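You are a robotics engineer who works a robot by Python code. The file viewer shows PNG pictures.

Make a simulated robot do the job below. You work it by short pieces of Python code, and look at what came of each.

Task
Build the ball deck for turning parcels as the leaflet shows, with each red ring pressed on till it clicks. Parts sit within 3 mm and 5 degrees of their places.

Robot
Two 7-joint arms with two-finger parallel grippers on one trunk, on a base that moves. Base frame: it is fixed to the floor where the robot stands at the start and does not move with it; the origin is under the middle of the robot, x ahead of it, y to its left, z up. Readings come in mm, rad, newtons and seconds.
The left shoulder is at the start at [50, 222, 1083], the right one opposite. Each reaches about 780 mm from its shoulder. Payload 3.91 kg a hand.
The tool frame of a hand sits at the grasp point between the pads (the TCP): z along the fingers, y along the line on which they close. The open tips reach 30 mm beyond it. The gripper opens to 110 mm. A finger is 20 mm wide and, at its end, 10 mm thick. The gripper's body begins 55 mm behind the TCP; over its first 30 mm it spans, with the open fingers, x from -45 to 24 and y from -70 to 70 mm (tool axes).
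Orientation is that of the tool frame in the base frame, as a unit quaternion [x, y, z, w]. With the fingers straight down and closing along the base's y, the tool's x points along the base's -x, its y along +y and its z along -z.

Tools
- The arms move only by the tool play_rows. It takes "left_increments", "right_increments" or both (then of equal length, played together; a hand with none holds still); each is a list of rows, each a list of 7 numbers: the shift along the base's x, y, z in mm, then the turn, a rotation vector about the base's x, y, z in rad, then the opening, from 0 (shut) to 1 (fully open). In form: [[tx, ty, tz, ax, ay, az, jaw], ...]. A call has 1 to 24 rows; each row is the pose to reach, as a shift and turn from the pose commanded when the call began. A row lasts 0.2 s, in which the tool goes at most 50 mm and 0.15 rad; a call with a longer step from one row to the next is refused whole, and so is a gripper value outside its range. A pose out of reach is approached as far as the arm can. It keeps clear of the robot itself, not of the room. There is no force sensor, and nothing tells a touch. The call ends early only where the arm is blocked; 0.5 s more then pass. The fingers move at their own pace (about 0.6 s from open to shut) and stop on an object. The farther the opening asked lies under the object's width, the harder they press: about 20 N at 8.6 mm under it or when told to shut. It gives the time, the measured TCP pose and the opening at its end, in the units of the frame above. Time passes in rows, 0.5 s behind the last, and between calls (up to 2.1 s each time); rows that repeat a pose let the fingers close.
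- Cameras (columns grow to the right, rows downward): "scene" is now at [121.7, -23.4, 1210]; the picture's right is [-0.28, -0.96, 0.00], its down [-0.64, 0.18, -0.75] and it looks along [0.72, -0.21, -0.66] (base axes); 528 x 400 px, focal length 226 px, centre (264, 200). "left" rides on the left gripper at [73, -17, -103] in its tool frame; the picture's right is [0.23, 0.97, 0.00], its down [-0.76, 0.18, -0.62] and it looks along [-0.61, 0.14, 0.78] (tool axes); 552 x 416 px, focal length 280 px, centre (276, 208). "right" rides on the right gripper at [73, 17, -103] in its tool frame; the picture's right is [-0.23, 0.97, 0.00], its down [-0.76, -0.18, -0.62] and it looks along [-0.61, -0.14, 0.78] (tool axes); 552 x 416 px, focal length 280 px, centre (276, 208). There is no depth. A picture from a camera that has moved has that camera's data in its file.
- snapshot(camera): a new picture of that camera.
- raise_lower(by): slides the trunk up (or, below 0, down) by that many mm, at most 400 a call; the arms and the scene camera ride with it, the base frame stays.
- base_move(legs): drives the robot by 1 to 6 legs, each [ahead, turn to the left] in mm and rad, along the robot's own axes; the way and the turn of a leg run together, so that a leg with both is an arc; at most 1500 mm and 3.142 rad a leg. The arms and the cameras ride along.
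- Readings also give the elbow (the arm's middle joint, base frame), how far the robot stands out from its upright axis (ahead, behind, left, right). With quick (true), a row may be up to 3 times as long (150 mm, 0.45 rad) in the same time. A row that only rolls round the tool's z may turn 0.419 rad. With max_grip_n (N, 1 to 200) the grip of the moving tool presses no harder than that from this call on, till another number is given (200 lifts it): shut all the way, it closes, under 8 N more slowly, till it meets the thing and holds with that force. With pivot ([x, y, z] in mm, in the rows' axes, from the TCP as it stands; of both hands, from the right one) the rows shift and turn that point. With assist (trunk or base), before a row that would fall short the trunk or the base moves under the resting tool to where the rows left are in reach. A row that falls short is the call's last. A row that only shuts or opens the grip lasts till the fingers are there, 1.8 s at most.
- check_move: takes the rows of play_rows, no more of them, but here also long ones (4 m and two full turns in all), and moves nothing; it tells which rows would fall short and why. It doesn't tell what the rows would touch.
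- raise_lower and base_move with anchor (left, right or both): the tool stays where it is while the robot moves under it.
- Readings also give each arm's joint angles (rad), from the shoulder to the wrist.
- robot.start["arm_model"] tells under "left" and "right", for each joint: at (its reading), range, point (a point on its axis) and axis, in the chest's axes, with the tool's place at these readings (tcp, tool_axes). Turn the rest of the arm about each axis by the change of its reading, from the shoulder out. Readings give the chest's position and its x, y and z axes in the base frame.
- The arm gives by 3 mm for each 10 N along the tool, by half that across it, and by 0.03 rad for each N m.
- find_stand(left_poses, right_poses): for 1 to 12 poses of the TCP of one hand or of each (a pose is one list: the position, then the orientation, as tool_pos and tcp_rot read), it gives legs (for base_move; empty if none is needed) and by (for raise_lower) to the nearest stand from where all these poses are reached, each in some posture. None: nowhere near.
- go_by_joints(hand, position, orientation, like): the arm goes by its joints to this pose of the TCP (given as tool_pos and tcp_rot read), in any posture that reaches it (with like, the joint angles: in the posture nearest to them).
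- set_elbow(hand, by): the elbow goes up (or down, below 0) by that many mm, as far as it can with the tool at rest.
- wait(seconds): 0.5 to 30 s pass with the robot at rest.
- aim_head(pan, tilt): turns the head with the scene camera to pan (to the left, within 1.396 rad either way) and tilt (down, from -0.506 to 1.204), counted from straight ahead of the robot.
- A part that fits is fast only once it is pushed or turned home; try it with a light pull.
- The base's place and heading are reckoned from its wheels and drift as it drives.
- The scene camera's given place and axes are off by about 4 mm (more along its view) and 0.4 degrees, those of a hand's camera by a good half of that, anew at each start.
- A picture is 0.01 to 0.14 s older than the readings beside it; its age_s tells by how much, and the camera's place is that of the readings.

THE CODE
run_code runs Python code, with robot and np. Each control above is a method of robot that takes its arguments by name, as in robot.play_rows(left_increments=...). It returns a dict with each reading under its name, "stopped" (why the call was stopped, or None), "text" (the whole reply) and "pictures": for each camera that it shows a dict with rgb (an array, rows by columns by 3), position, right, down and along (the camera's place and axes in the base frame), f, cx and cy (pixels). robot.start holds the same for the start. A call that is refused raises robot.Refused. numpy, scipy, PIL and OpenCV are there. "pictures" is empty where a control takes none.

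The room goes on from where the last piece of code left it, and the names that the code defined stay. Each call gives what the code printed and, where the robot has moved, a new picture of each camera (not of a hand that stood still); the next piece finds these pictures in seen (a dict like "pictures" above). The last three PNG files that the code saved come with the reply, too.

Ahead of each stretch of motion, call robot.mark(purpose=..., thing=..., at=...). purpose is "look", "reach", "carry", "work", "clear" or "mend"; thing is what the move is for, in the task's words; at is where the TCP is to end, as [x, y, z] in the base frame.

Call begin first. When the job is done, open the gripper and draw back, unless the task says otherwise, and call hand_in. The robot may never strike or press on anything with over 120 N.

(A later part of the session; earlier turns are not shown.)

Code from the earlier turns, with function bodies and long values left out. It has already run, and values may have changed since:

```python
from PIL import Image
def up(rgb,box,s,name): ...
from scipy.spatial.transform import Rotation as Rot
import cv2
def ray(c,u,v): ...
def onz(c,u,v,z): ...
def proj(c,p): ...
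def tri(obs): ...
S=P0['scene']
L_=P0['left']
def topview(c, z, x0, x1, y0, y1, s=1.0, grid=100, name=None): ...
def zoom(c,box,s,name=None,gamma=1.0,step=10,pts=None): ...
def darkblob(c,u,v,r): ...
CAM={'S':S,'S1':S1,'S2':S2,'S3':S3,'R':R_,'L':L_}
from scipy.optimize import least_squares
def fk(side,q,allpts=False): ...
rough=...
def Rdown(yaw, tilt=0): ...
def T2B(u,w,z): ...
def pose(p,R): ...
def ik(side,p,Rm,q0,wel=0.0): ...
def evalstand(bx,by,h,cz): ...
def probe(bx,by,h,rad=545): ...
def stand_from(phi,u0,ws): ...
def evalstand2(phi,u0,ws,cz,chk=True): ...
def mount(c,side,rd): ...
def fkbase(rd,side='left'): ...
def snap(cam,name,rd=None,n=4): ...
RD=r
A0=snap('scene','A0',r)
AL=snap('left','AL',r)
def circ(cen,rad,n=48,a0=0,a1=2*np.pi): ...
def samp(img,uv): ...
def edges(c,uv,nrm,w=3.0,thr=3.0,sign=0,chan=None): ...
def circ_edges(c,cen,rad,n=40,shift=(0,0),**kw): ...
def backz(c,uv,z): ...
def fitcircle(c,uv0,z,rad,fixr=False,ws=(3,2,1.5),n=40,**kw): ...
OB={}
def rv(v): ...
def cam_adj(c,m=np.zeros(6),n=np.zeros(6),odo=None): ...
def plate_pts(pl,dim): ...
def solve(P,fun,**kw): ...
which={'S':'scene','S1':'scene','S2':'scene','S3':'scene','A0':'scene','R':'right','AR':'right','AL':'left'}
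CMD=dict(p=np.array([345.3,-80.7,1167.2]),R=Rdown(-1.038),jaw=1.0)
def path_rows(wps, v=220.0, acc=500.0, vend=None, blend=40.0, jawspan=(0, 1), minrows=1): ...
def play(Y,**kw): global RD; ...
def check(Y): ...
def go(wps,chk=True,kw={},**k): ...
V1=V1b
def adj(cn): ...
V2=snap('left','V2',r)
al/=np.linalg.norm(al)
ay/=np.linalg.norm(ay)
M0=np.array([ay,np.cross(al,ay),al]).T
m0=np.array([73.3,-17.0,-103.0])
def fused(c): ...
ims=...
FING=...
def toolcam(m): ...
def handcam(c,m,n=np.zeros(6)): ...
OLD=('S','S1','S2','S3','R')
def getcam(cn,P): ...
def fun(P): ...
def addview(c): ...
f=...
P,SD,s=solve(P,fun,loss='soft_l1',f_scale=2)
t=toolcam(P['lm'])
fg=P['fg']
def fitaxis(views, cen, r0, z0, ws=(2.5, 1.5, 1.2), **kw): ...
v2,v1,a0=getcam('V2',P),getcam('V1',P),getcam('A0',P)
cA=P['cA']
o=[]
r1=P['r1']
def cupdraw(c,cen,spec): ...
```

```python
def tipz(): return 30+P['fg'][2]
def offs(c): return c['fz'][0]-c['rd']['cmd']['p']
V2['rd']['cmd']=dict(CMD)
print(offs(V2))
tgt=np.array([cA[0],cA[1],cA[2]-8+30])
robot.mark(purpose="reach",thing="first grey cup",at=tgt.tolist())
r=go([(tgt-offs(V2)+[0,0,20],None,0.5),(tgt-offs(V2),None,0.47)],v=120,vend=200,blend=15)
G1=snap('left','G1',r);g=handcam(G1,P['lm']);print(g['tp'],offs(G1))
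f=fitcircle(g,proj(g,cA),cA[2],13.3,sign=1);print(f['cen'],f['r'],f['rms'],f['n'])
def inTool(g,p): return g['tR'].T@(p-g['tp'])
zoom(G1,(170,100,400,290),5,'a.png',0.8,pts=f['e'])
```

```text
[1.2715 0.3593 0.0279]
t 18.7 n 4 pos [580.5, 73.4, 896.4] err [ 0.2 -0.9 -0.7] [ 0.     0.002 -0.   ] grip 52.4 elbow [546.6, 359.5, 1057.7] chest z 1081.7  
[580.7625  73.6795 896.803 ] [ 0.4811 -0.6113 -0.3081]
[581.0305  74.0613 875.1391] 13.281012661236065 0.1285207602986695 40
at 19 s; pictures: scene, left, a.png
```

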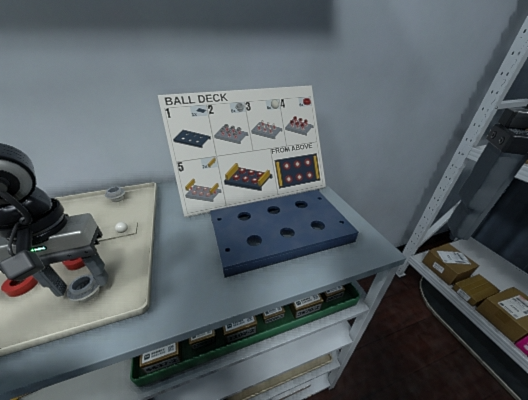

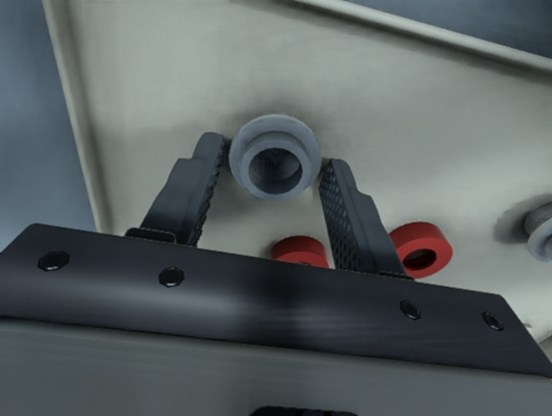

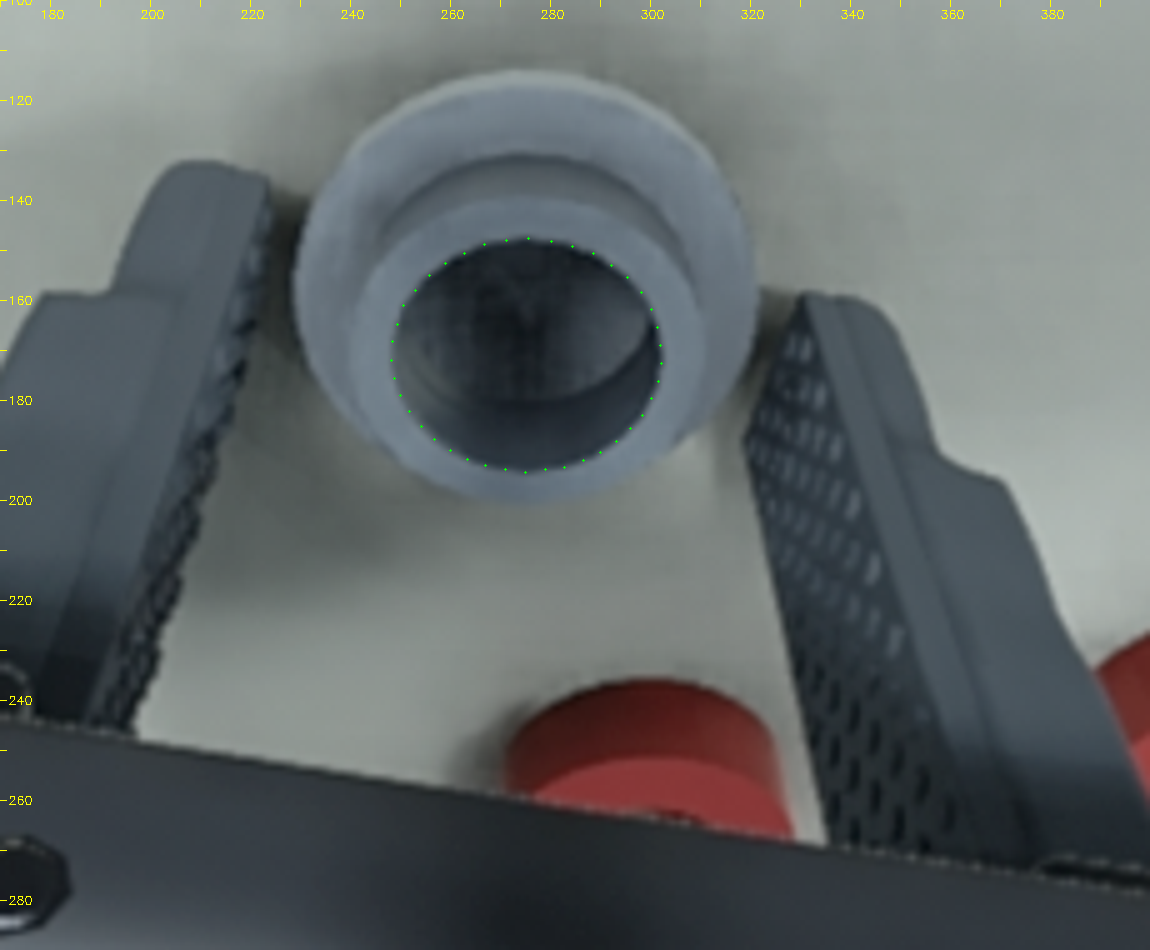

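```python
addview(G1);OB['G1','cA']=f
def grip(j,**kw): return play([[0,0,0,0,0,0,j]],**kw)
r=grip(0.0)
G2=snap('left','G2',r);g=handcam(G2,P['lm'])
f=fitcircle(g,proj(g,cA),cA[2],13.3,sign=1);print(f['cen'],f['r'],f['rms'],f['n'],inTool(g,f['cen']))
zoom(G2,(170,100,400,290),5,'a.png',0.8,pts=f['e'])
```

```text
t 19.6 n 1 pos [580.5, 73.4, 896.5] err [ 0.2 -0.9 -0.6] [ 0.     0.002 -0.   ] grip 30.0 elbow [546.7, 358.2, 1055.6] chest z 1081.7  
[580.8904  73.7225 875.1391] 13.252053946953929 0.2069465530865342 39 [-0.1735  0.0532 21.6938]
at 20 s; pictures: scene, left, a.png
```

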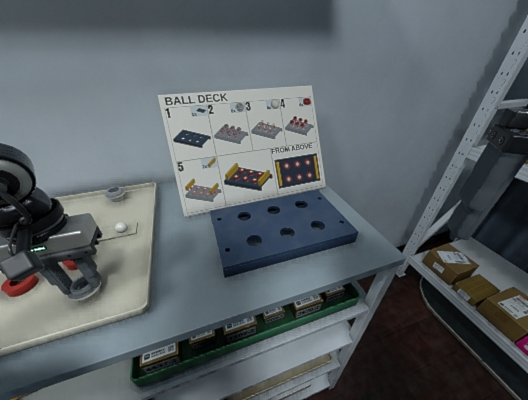

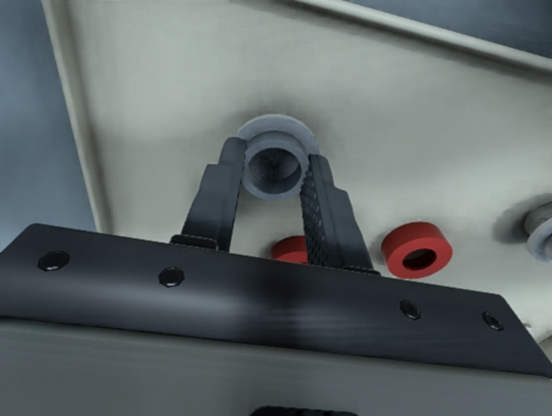

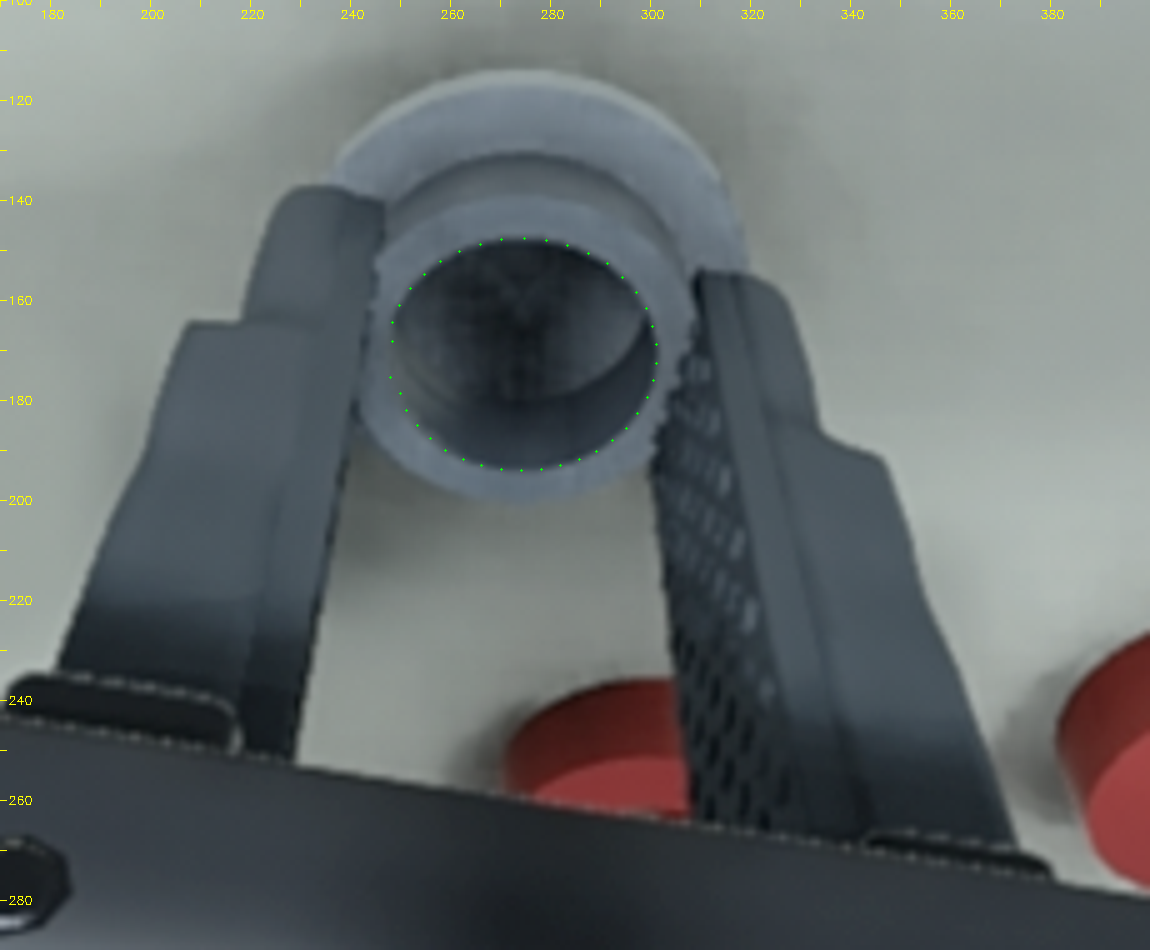

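```python
PT=plate_pts(P['pl'],P['dim']);YAW=float(P['pl'][3])
print({k:v.round(1) for k,v in PT.items()})
Rp=rv([0,0,YAW])
robot.mark(purpose="carry",thing="first grey cup",at=(PT['h11']+[0,0,35]).tolist())
p=CMD['p'].copy()
r=go([(p+[0,0,75],None,None),(PT['h11']+Rp@[-45,15,115],Rdown(YAW),None)],blend=45)
V3=snap('left','V3',r);g=handcam(V3,P['lm']);print(offs(V3))
zoom(V3,(0,0,552,300),2,'a.png',0.8,step=20,pts=np.vstack([proj(g,circ(v,15.8 if k[0]=='h' else 5,16)) for k,v in PT.items()]))
```

```text
{'h00': array([ 475.5, -216.5,  871.5]), 'h01': array([ 448.4, -286.5,  871.5]), 'h02': array([ 421.3, -356.5,  871.5]), 'p00': array([ 489.1, -159.5,  871.5]), 'p01': array([ 392.9, -407.7,  871.5]), 'h10': array([ 554. , -246.9,  871.5]), 'h11': array([ 526.9, -316.9,  871.5]), 'h12': array([ 499.7, -386.9,  871.5]), 'p10': array([ 582.3, -195.6,  871.5]), 'p11': array([ 486.1, -443.8,  871.5])}
t 22.5 n 12 pos [490.6, -286.3, 986.1] err [ 0.3  0.3 -0.4] [ 0.     0.002 -0.002] grip 30.0 elbow [576.7, -8.4, 1148.2] chest z 1084.1  
[-0.0126  0.774  -0.6164]
at 22 s; pictures: scene, left, a.png
```

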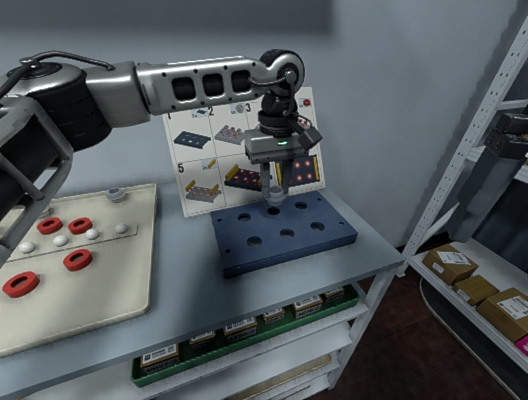

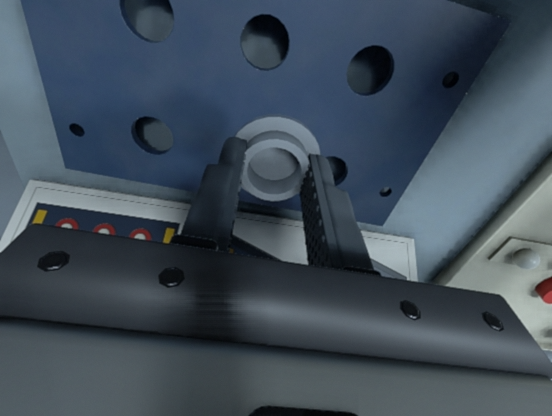

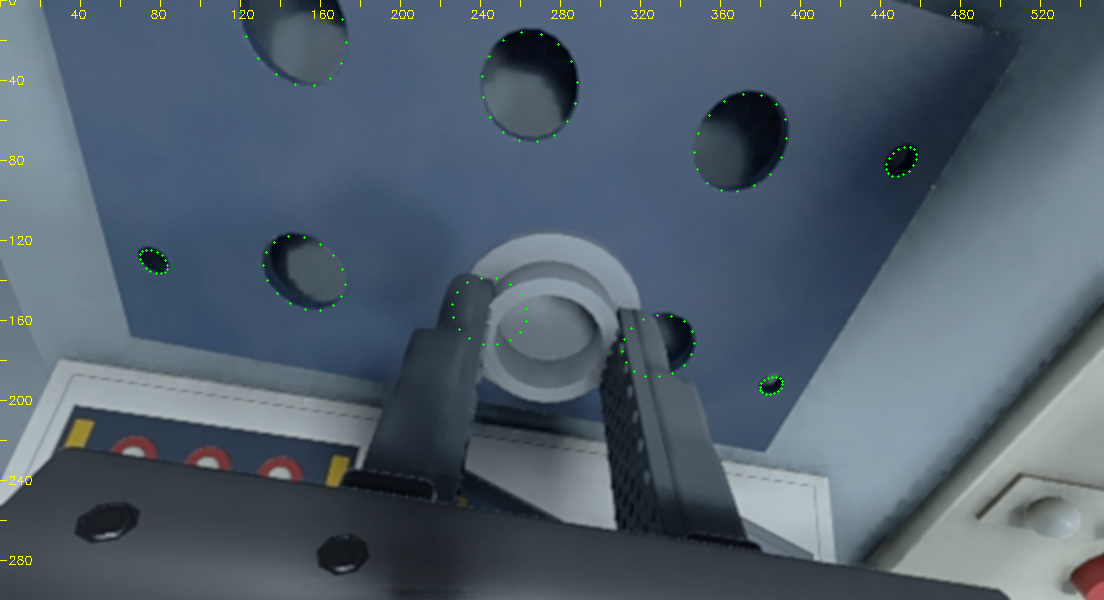

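```python
addview(V3)
for k in ['h00','h01','h02','h12','p00','p10','p11']:
    OB['V3',k]=f=fitcircle(g,proj(g,PT[k]),PT[k][2],15.8 if k[0]=='h' else 5,ws=(2,1.2,1.0));print(k,f['cen']-PT[k],round(f['r'],2),round(f['rms'],2),f['n'])
P,SD,s=solve(P,fun,loss='soft_l1',f_scale=2)
for k in ['pl','dim','lm','fg','cA','V3']: print(k,P[k],SD[k])
print(np.sqrt(np.mean(s.fun**2)),np.abs(s.fun).max())
a=zoom(G2,(225,105,325,210),6,gamma=.8);b=zoom(V3,(225,105,325,210),6,gamma=.8)
Image.fromarray(np.hstack([a,b])).save('a.png')
zoom(V3,(225,5,305,80),10,'b.png',0.7,pts=OB['V3','h01']['e'])
V3s=snap('scene','V3s',r);zoom(V3s,(245,160,310,225),14,'c.png',0.7)
```

```text
h00 [-0.6366 -0.0642  0.    ] 16.13 0.09 40
h01 [-0.5293 -0.0095  0.    ] 16.17 0.19 40
h02 [-0.2812  0.6185  0.    ] 16.2 0.23 25
h12 [-0.8421  0.5276  0.    ] 16.15 0.23 39
p00 [-0.7388 -0.2377  0.    ] 5.48 0.06 40
p10 [-1.0885 -0.2354  0.    ] 5.3 0.15 37
p11 [-0.7669  0.4674  0.    ] 5.29 0.13 40
pl [ 487.2268 -301.4861  871.2823   -0.3701] [0.6062 0.5253 1.0074 0.0013]
dim [ 74.9447  83.9571 265.9529  99.7954] [0.1569 0.1858 0.5362 0.2278]
lm [-2.5179  1.2176  4.7779  0.0027  0.0004  0.0011  0.0037] [0.5281 0.2321 0.8893 0.0015 0.0012 0.001  0.0021]
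fg [-0.3951  0.8588 -0.2507] [0.0946 0.2694 0.5007]
cA [581.357   74.4128 874.9975] [0.7778 0.3321 1.3485]
V3 [ 0.1901 -0.0368  0.2959  0.0003 -0.0002  0.0002] [0.3877 0.4464 0.381  0.001  0.0011 0.0009]
0.5047554210161705 2.862634696678695
at 22 s; pictures: a.png, b.png, c.png
```

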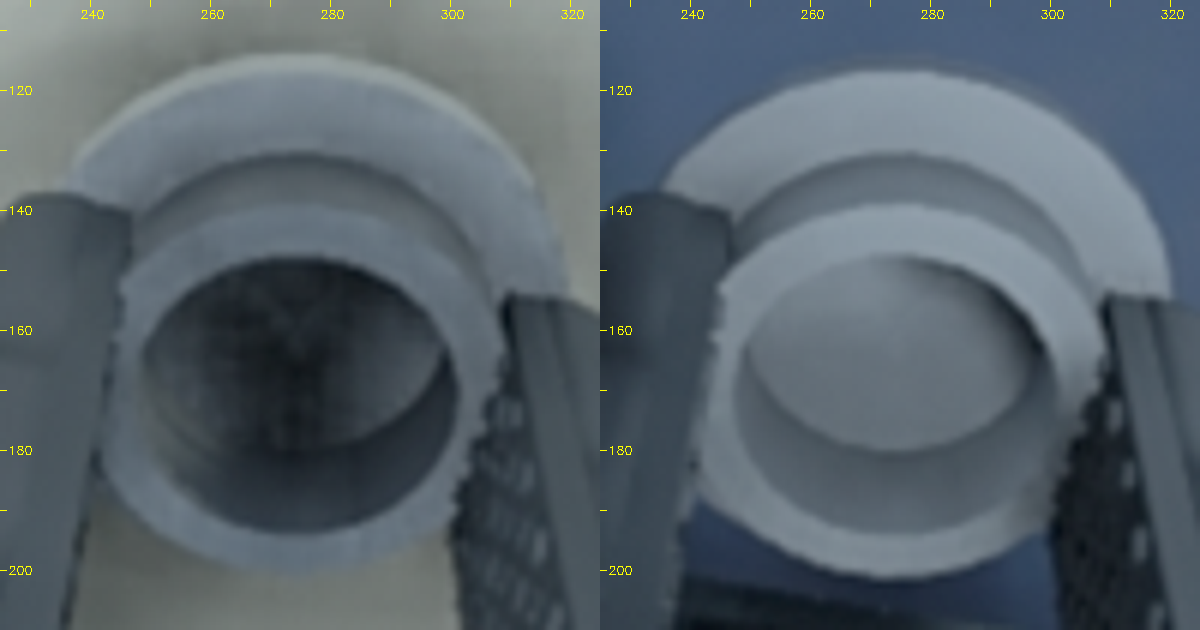

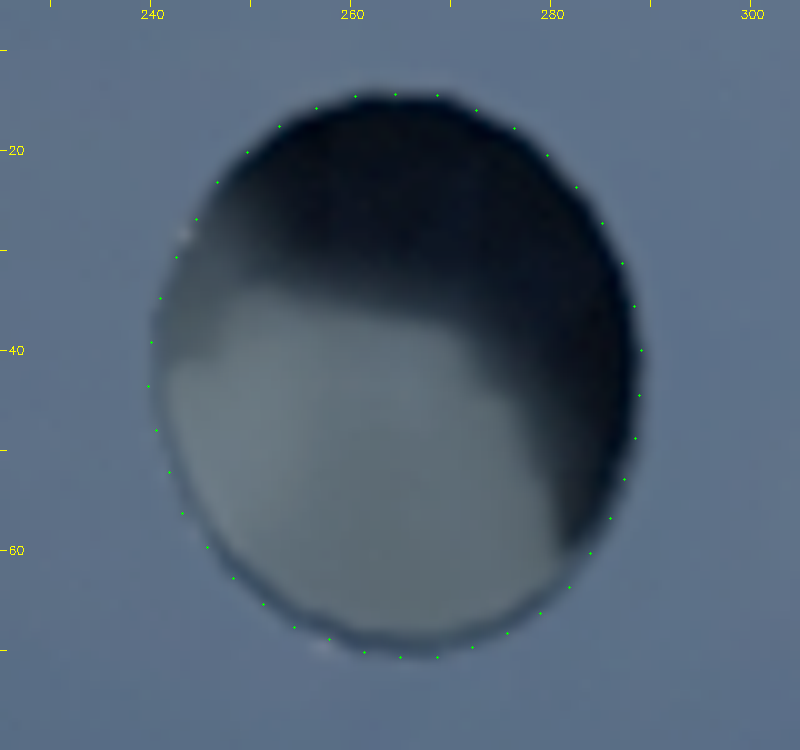

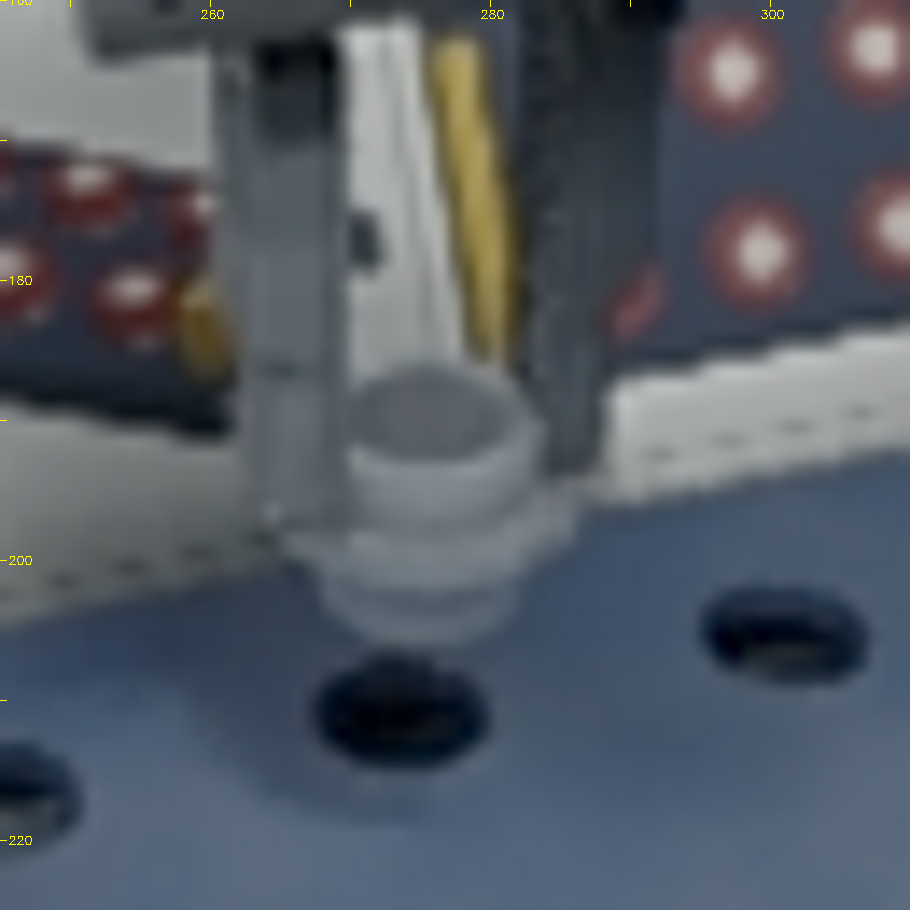

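```python
PT=plate_pts(P['pl'],P['dim']);YAW=float(P['pl'][3]);Rp=rv([0,0,YAW]);ZP=float(P['pl'][2])
def gmask(w,held=None):
    t=toolcam(P['lm']);m=np.zeros((416,552),np.uint8)
    cv2.fillPoly(m,[np.array([[0,245],[28,219],[250,248],[510,287],[552,340],[552,416],[0,416]])],1)
    def hull(pts): cv2.fillConvexPoly(m,cv2.convexHull(np.round(proj(t,np.array(pts,float))).astype(np.int32)),1)
    for sy in(-1,1):
        hull([[x,sy*(w/2+y),z] for x in(-11,11) for y in(0,14) for z in(0,31)])
        hull([[x,sy*(w/2+y),z] for x in(-13,13) for y in(0,21) for z in(-45,9)])
    if held is not None: hull(held)
    return cv2.dilate(m,np.ones((5,5),np.uint8))>0
def visfrac(g,mask,cen,rad):
    uv=proj(g,circ(cen,rad,24));ins=(uv[:,0]>3)&(uv[:,0]<548)&(uv[:,1]>3)&(uv[:,1]<412)
    ok=ins.copy();ok[ins]=~mask[uv[ins,1].astype(int),uv[ins,0].astype(int)];return ok.mean()
FEAT={k:dict(cen=v,r=16.1 if k[0]=='h' else 5.35,kw={}) for k,v in PT.items()}
def locate(c,held=None,feat=None,show='a.png',minvis=.85):
    feat=feat or FEAT
    g=handcam(c,P['lm']);mask=gmask(c['rd']['left_grip_width'],held);fs={}
    for k,F in feat.items():
        if visfrac(g,mask,F['cen'],F['r'])>=minvis:
            try: f=fitcircle(g,proj(g,F['cen']),F['cen'][2],F['r'],ws=(3.5,2,1.2),**F['kw'])
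            except Exception as e: continue
            if f['n']>=28 and f['rms']<.35 and abs(f['r']-F['r'])<.8: fs[k]=f
    def fn(n):
        gg=handcam(c,P['lm'],n)
        return np.concatenate([(proj(gg,feat[k]['cen'])-f['uv'])/feat[k].get('sd',.2) for k,f in fs.items()]+[n/[1.5,1.5,.6,.0012,.0012,.004]])
    s=least_squares(fn,np.zeros(6),loss='soft_l1',f_scale=2,x_scale=[1,1,1,.002,.002,.002]);gg=handcam(c,P['lm'],s.x)
    print('  locate',{k:(f['cen']-feat[k]['cen'])[:2].round(1).tolist() for k,f in fs.items()},'n',s.x[:3].round(2),(s.x[3:]*1e3).round(1),'maxres',np.abs(s.fun[:-6]).max().round(1) if fs else None)
    if show: zoom(c,(0,0,552,300),2,show,0.8,step=0,pts=np.vstack([proj(gg,circ(F['cen'],F['r'],20)) for k,F in feat.items()]))
    c['fs']=fs
    return gg
CUPHULL=np.vstack([circ([0,0,21],18,12),circ([0,0,31],25,16),circ([0,0,36],25,16),circ([0,0,52],16,12)])
def heldcircle(c,zt,rad,**kw):
    t=toolcam(P['lm']);t.update(rgb=c['rgb'],img=c['img']);f=fitcircle(t,proj(t,[0,0,zt]),zt,rad,ws=(4,2,1.2),**kw)
    z=t['position'][2]+(zt-t['position'][2])*rad/f['r']
    return f,z
f,z=heldcircle(V3,21.7,13.3,sign=1);print(f['cen'],f['r'],z,f['rms'],f['n'])
hc=f['cen']
r=go([(PT['h11']+[0,0,85]-offs(V3),None,None),(PT['h11']+[0,0,58]-offs(V3),None,None)],v=150,vend=250,blend=25)
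H1=snap('left','H1',r);gg=locate(H1,CUPHULL);print(offs(H1))
print('hole in tool',inTool(gg,PT['h11']),'cup',heldcircle(H1,21.7,13.3,sign=1)[0]['cen'],'tilt',gg['tR'][:,2])
```

```text
[-0.2669 -0.0547 21.7   ] 13.372438277384353 21.050384002372994 0.1406864631460976 36
t 23.9 n 5 pos [528.8, -317.8, 928.5] err [ 2.4 -0.4 -1.4] [ 0.     0.002 -0.002] grip 30.0 elbow [568.8, -31.2, 1118.7] chest z 1084.1  
  locate {'h10': [-0.8, 0.3], 'h12': [-0.7, 0.9], 'p10': [-0.8, 0.0], 'p11': [-0.7, 1.2]} n [ 0.47 -0.56  0.67] [-0.2  0.   0.8] maxres 0.3
[ 2.6261 -0.1916 -1.24  ]
hole in tool [ 3.3509  0.3315 58.0489] cup [-0.2713 -0.0651 21.7   ] tilt [-0.0017  0.0001 -1.    ]
at 24 s; pictures: scene, left, a.png
```

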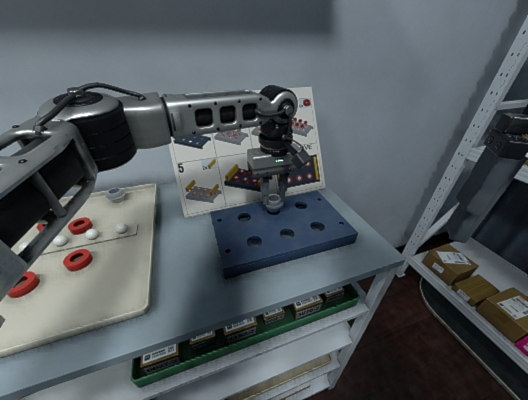

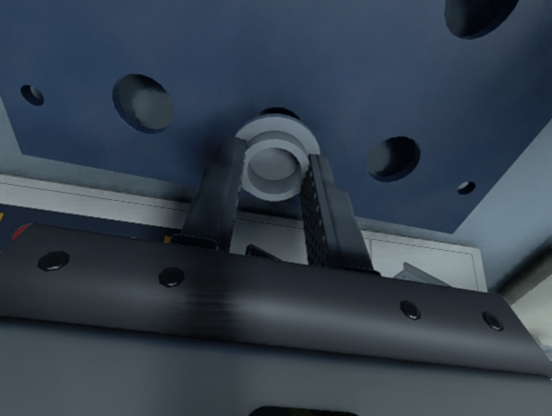

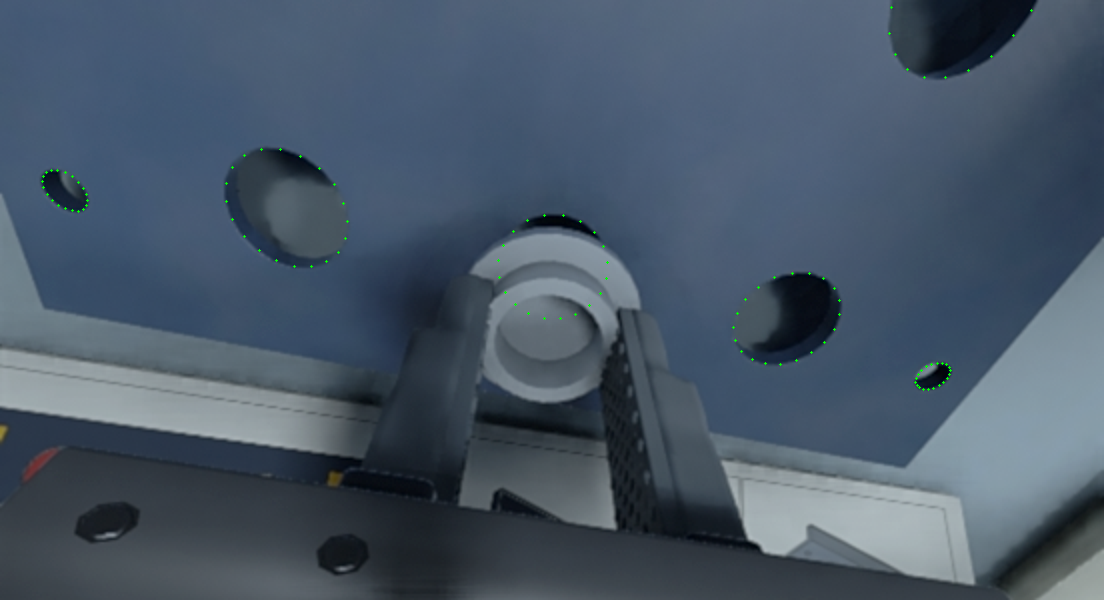

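```python
addview(H1)
for k,f in H1['fs'].items(): OB['H1',k]=f
def need(gg,target,pt):
    # shift of the hand that brings the tool point pt onto target
    return target-(gg['tp']+gg['tR']@pt)
d=need(gg,PT['h11']+[0,0,3],np.array([hc[0],hc[1],51.7]));print(d)
r=go([(CMD['p']+d,None,None)],v=30,minrows=2)
H2=snap('left','H2',r);gg=locate(H2,CUPHULL,show=None);print(offs(H2))
print(need(gg,PT['h11'],np.array([hc[0],hc[1],51.7])))
H2s=snap('scene','H2s',r);zoom(H2s,(245,175,305,225),16,'c.png',0.7)
```

```text
[-3.2453  1.6663 -3.3433]
t 24.6 n 2 pos [525.4, -315.6, 925.7] err [ 2.3  0.2 -0.9] [ 0.     0.    -0.002] grip 30.0 elbow [570.4, -30.2, 1117.8] chest z 1084.1  
  locate {'h10': [-0.0, -0.1], 'h12': [-0.2, 0.1], 'p10': [0.4, 0.2], 'p11': [-0.1, 0.2]} n [0.04 0.08 0.03] [-1.2  0.5  0.8] maxres 1.1
[ 2.2293 -0.8748 -1.265 ]
[ 0.8103  0.1344 -2.3331]
at 25 s; pictures: scene, left, c.png
```

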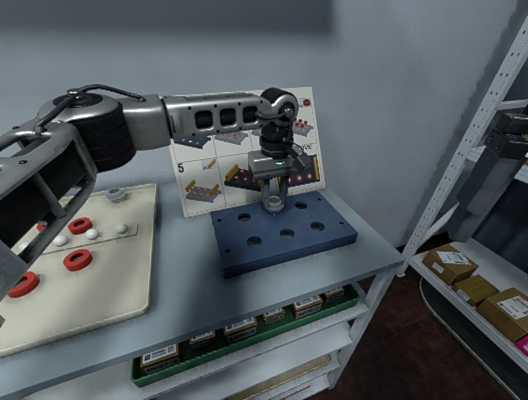

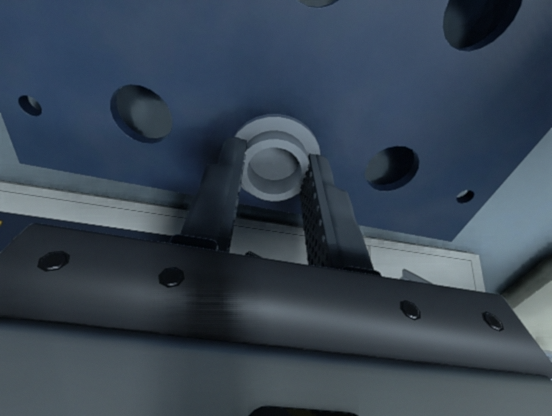

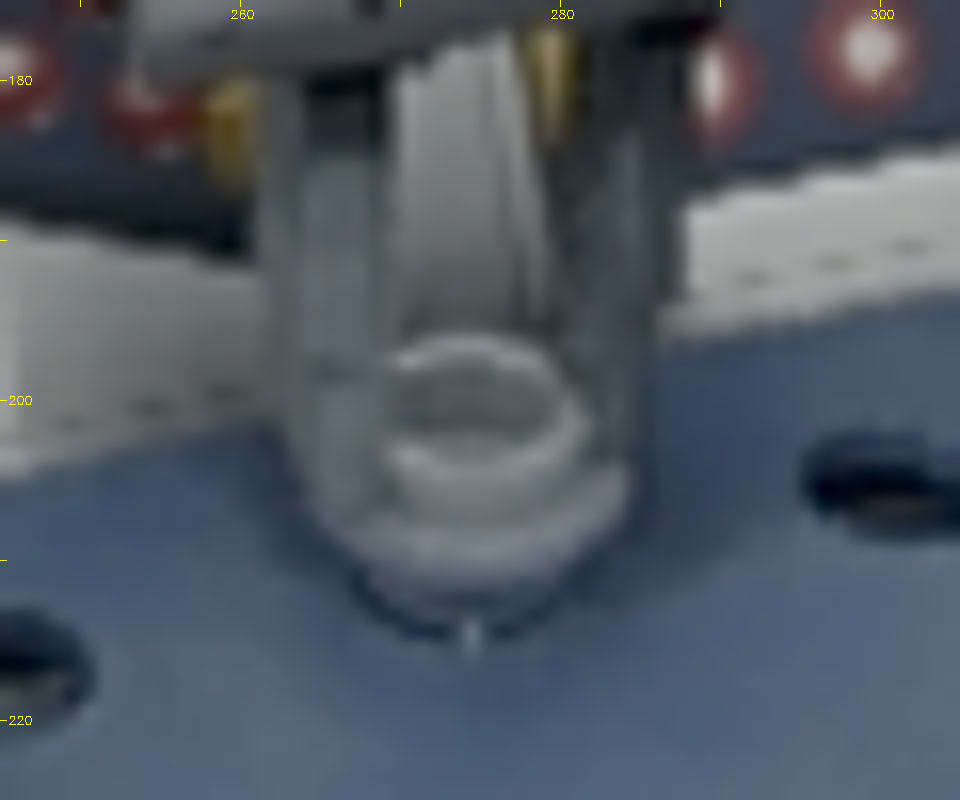

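```python
addview(H2)
for k,f in H2['fs'].items(): OB['H2',k]=f
r=go([(CMD['p']+[.6,.1,-1.5],None,None),(CMD['p']+[.6,.1,-11],None,None)],v=25,blend=1)
H3=snap('left','H3',r);gg=locate(H3,CUPHULL,show=None);print(offs(H3))
f,z=heldcircle(H3,21.7,13.3,sign=1);print(f['cen'],z)
print(need(gg,PT['h11'],np.array([hc[0],hc[1],34.7])))
```

```text
t 25.5 n 3 pos [525.3, -316.6, 914.8] err [ 1.6 -0.9 -0.8] [-0.004 -0.001 -0.   ] grip 30.0 elbow [570.2, -29.4, 1115.8] chest z 1084.1  
  locate {'h10': [-0.7, -0.4], 'h12': [-0.5, -0.1], 'p10': [-0.7, -0.6], 'p11': [-0.3, -0.0]} n [0.36 0.35 0.36] [-0.1  0.1 -0.8] maxres 0.8
[ 1.7515 -0.1159 -0.8001]
[-0.2667 -0.0769 21.7   ] 20.804998621778694
[ 0.2806 -0.9743 -9.1295]
at 26 s; pictures: scene, left
```

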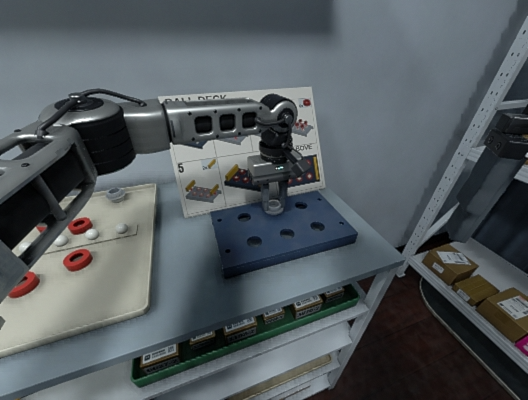

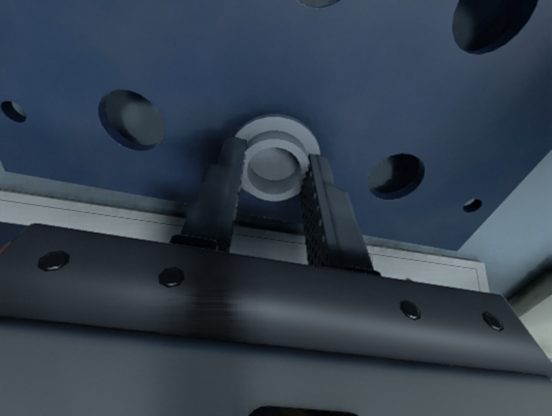

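```python
robot.mark(purpose="work",thing="first grey cup, pressed home in its hole",at=(PT['h11']+[0,0,34.7]).tolist())
r=go([(CMD['p']+[.2,-.7,-13],None,None)],v=25)
H4=snap('left','H4',r);gg=locate(H4,CUPHULL,show=None);print(offs(H4))
f,z=heldcircle(H4,21.7,13.3,sign=1);print(f['cen'],z)
print(need(gg,PT['h11'],np.array([hc[0],hc[1],34.7])))
zoom(H4,(200,90,350,220),7,'a.png',0.8)
H4s=snap('scene','H4s',r);zoom(H4s,(245,180,305,230),16,'c.png',0.7)
```

```text
t 26.3 n 3 pos [525.9, -316.4, 906.5] err [ 2.  -0.   3.9] [ 0.     0.002 -0.   ] grip 30.0 elbow [569.0, -29.0, 1111.0] chest z 1084.3  
  locate {'h10': [-0.3, -0.6], 'h12': [-0.4, -0.4], 'p10': [-0.0, -0.6]} n [0.25 0.5  0.08] [-0.   0.   1.7] maxres 0.6
[1.9345 0.1258 3.8442]
[-0.2978 -0.0768 21.7   ] 20.953983541988833
[ 0.0737 -0.8089 -0.4943]
at 26 s; pictures: scene, left, a.png, c.png
```

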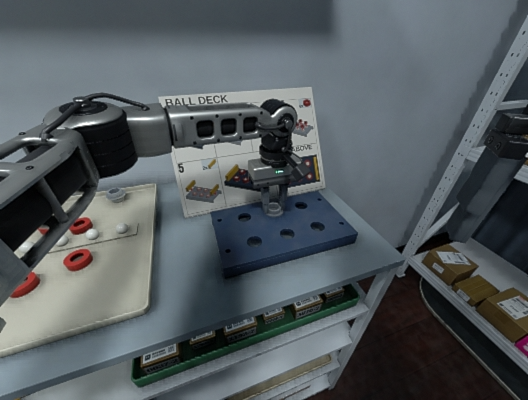

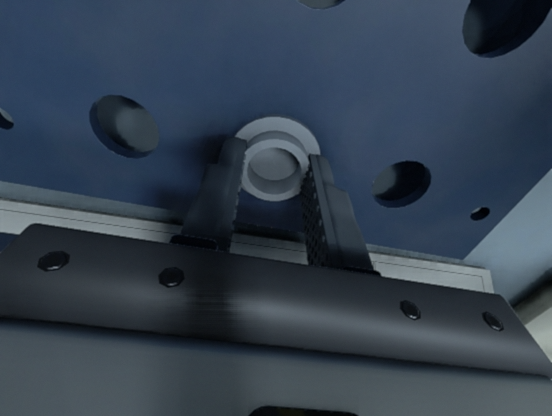

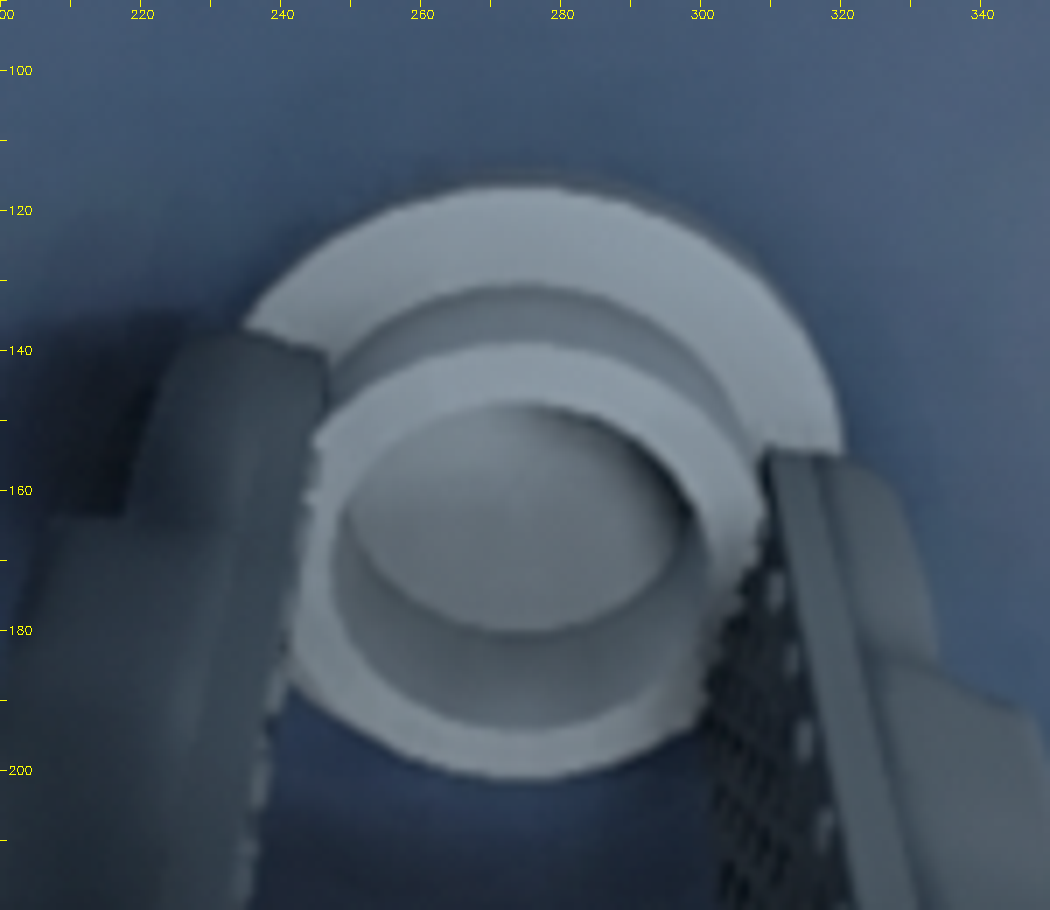

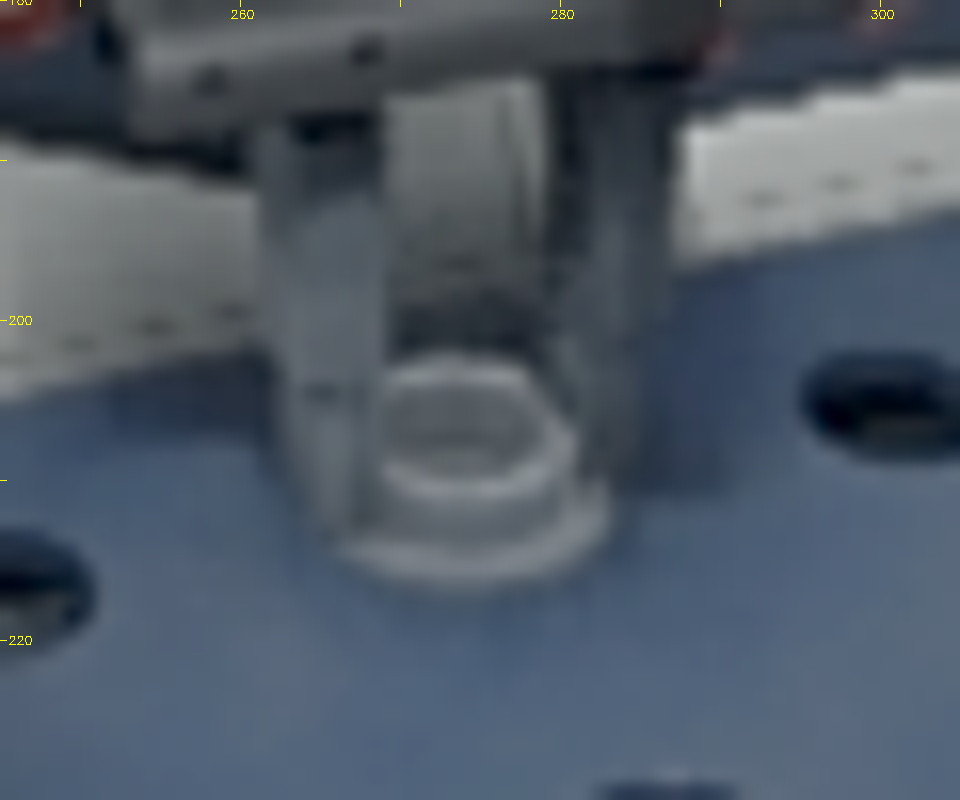

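```python
robot.mark(purpose="work",thing="first grey cup, tried with a light pull",at=(PT['h11']+[0,0,37]).tolist())
r=go([(CMD['p']+[0,0,7.5],None,None)],v=25,minrows=2)
H5=snap('left','H5',r);gg=locate(H5,CUPHULL,show=None);print(offs(H5))
f,z=heldcircle(H5,21.7,13.3,sign=1);print(f['cen'],z)
print(need(gg,PT['h11'],np.array([hc[0],hc[1],34.7])))
def relheight(c,held):
    # height of the TCP over the plate from the picture alone
    g=handcam(c,P['lm']);fs=c['fs']
    def fn(n):
        gg=handcam(c,P['lm'],n)
        return np.concatenate([(proj(gg,FEAT[k]['cen'])-f['uv'])/.2 for k,f in fs.items()]+[n/[5,5,10,.002,.002,.01]])
    s=least_squares(fn,np.zeros(6),x_scale=[1,1,1,.002,.002,.002]);return handcam(c,P['lm'],s.x)['tp']-PT['h11']
for c in (H2,H3,H4,H5): print(relheight(c,None),c['fz'][0]-PT['h11'])
```

```text
t 27.1 n 2 pos [525.2, -315.8, 907.9] err [ 1.3  0.6 -2.2] [-0.    -0.002 -0.   ] grip 29.6 elbow [569.6, -31.4, 1109.9] chest z 1084.0  
  locate {'h10': [-0.5, -0.0], 'h12': [-0.6, 0.1], 'p10': [-0.4, -0.2]} n [ 0.5  -0.04  0.1 ] [ 0.2 -0.1  1.7] maxres 0.5
[ 1.3591  0.3148 -1.8311]
[-0.3144 -0.0789 21.7   ] 20.86407784723653
[ 0.2811 -0.3939 -2.3429]
[-0.9229  0.1847 54.0371] [-1.0035  0.0175 54.0081]
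[-0.5153  1.2402 43.8365] [-0.8813  0.8764 43.473 ]
[-0.2471  0.9231 35.1982] [-0.4983  0.4181 35.1173]
[-0.573   0.5312 37.027 ] [-1.0737  0.6071 36.942 ]
at 27 s; pictures: scene
```

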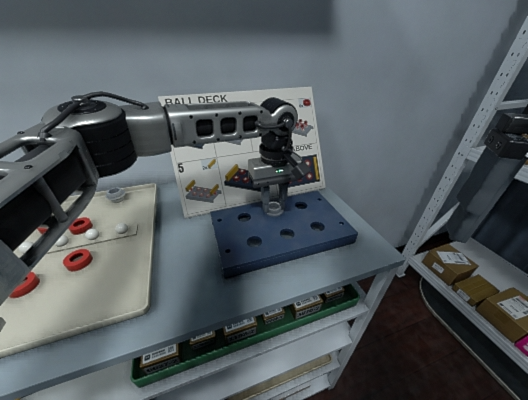

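```python
robot.mark(purpose="work",thing="first grey cup, pressed home in its hole",at=(PT['h11']+[0,0,34.7]).tolist())
r=go([(CMD['p']+[.2,-.3,-14],None,None)],v=25)
H6=snap('left','H6',r);gg=locate(H6,CUPHULL,show=None);print(offs(H6))
f,z=heldcircle(H6,21.7,13.3,sign=1);print(f['cen'],z)
print(relheight(H6,None))
```

```text
t 27.8 n 3 pos [524.7, -317.5, 905.9] err [ 0.6 -0.8  9.8] [-0.007 -0.003 -0.   ] grip 30.0 elbow [568.1, -31.4, 1106.1] chest z 1086.2  
  locate {'h10': [-0.7, -0.2], 'h12': [-0.6, 0.0], 'p10': [-0.5, -0.2]} n [0.54 0.09 0.14] [-0.   0.   0.7] maxres 0.4
[0.997  0.322  9.7198]
[-0.7198 -0.0057 21.7   ] 20.65774268866261
[-0.6928  0.4063 34.6402]
at 28 s; pictures: scene
```

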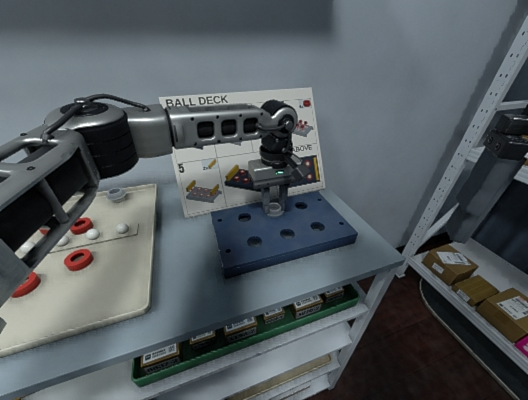

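```python
robot.mark(purpose="work",thing="first grey cup, tried with a light pull",at=(PT['h11']+[0,0,37]).tolist())
r=go([(CMD['p']+[0,0,14.5],None,None)],v=35)
H7=snap('left','H7',r);gg=locate(H7,CUPHULL,show=None);print(offs(H7))
f,z=heldcircle(H7,21.7,13.3,sign=1);print(f['cen'],z)
print(relheight(H7,None))
```

```text
t 28.8 n 3 pos [525.2, -316.3, 910.6] err [1.1 0.4 0. ] [-0.002  0.    -0.   ] grip 29.7 elbow [570.4, -28.6, 1114.0] chest z 1084.5  
  locate {'h10': [-0.8, -0.4], 'h12': [-0.7, -0.0], 'p10': [-0.6, -0.4]} n [0.56 0.23 0.25] [-0.1  0.1  0.9] maxres 0.6
[1.1468 0.2257 0.1716]
[-0.736  -0.0171 21.7   ] 20.509218928765435
[-0.5197  0.4652 39.7129]
at 29 s; pictures: scene, left
```

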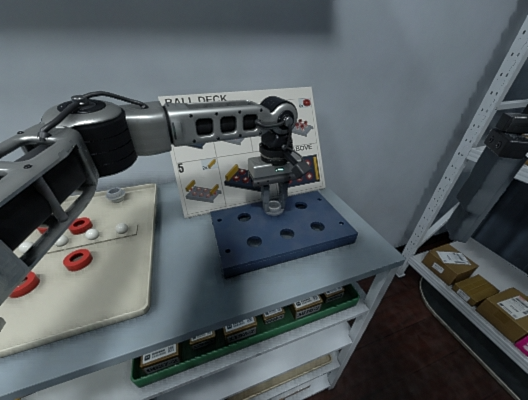

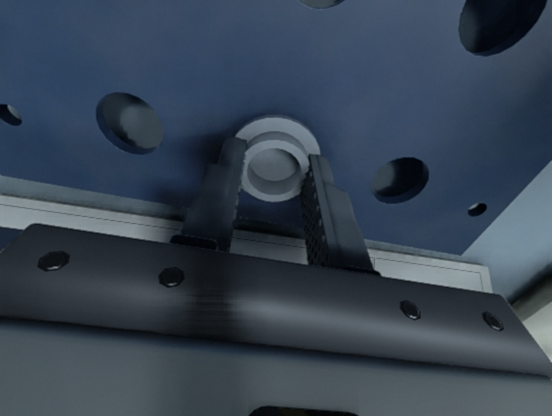

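```python
robot.mark(purpose="carry",thing="first grey cup, set on its flange",at=(PT['h11']+[0,0,34.7]).tolist())
Y=np.zeros((3,7));Y[:,2]=[-3,-6,-6];Y[:,0]=.2;Y[:,1]=-.3;Y[2,6]=0.46
r=play(Y)
H8=snap('left','H8',r)
for c in (H3,):
    addview(c)
    for k,f in c['fs'].items(): OB[c['name'],k]=f
P,SD,s=solve(P,fun,loss='soft_l1',f_scale=2)
for k in ['pl','dim','lm','fg','cA']: print(k,P[k],SD[k])
PT=plate_pts(P['pl'],P['dim']);YAW=float(P['pl'][3]);Rp=rv([0,0,YAW]);ZP=float(P['pl'][2])
for k in FEAT: FEAT[k]['cen']=PT[k]
FEAT.pop('h11')
gg=locate(H8,CUPHULL,show=None)
f=fitcircle(gg,proj(gg,PT['h11']+[0,0,13.3]),ZP+13.3,13.3,sign=1);print(f['cen']-PT['h11'],f['r'])
zoom(H8,(200,90,350,220),7,'a.png',0.8,pts=np.vstack([proj(gg,circ(PT['h11']+[0,0,dz],rr,30)) for rr,dz in[(24,0),(13.3,13.3)]]))
ZC=P['cA'][2];ZR=ZC-15.3;ZB=ZC-30+15
aS,aS1,aA0,v2=[getcam(k,P) for k in('S','S1','A0','V2')]
PART={}
for k,(c,u,v,z) in rough.items():
    if k[0] in 'crb':
        cc=aS if c is S else aS1;PART[k]=onz(cc,u,v,{'c':ZC,'r':ZR,'b':ZB}[k[0]])
PART['cB']=backz(v2,OB['V2','cB']['uv'],ZC)[0]
SH=np.array(RD['chest position'])+np.array(RD['chest axes']).T@[50,222,0]
for k,p in PART.items(): print(k,p.round(1),(Rp.T@p).round(0),round(np.hypot(*(p-SH)[:2])),round(np.arctan2(*(p-SH)[1::-1]),2))
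```

```text
t 29.7 n 3 pos [524.5, -317.8, 903.7] err [ 0.2 -0.8 -0.9] [ 0.     0.002 -0.   ] grip 51.0 elbow [570.0, -31.9, 1109.1] chest z 1084.6  
pl [ 486.9824 -301.4789  871.1319   -0.3707] [0.454  0.2916 0.885  0.001 ]
dim [ 74.9349  83.9053 265.9551  99.8543] [0.1167 0.1347 0.4062 0.1613]
lm [-2.5663  1.3498  4.6508  0.0035 -0.0004  0.0011  0.0038] [0.5023 0.1758 0.8602 0.0014 0.0009 0.0008 0.0019]
fg [-0.394   0.8684 -0.2691] [0.0943 0.2652 0.503 ]
cA [581.3477  74.4025 874.8526] [0.7647 0.3254 1.315 ]
  locate {'h12': [0.5, -0.3], 'p10': [0.7, 0.2]} n [-0.35  0.11 -0.33] [-0.1  0.   0. ] maxres 0.1
[ 0.1678  0.7517 13.3   ] 13.394633347174505
cA [578.2  71.1 874.9] [513. 276. 875.] 255 -0.32
cB [663.  256.5 874.9] [525. 479. 875.] 344 0.31
cC [671.  431.6 874.9] [469. 645. 875.] 438 0.7
cD [871.5 -35.6 874.9] [825. 283. 875.] 567 -0.33
cE [917.5 132.2 874.9] [807. 456. 875.] 582 -0.03
cF [894.4 228.  874.9] [751. 536. 875.] 564 0.14
r1 [680.5  77.1 859.6] [606. 318. 860.] 353 -0.21
r2 [675.7 162.6 859.6] [571. 396. 860.] 340 0.04
r3 [700.4 339.4 859.6] [530. 570. 860.] 411 0.48
r4 [762.1 440.5 859.6] [551. 687. 860.] 516 0.6
r5 [796.6  59.6 859.6] [721. 344. 860.] 470 -0.19
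r6 [841.5 114.7 859.6] [743. 412. 860.] 507 -0.07
b1 [713.2 -12.2 859.9] [669. 247. 860.] 411 -0.41
b2 [734.3  44.  859.9] [669. 307. 860.] 413 -0.26
b3 [755.5  99.9 859.9] [668. 367. 860.] 423 -0.12
b4 [776.5 155.  859.9] [668. 426. 860.] 441 0.01
b5 [795.9 210.4 859.9] [666. 484. 860.] 464 0.13
b6 [815.9 265.9 859.9] [664. 543. 860.] 494 0.24
at 30 s; pictures: scene, left, a.png
```

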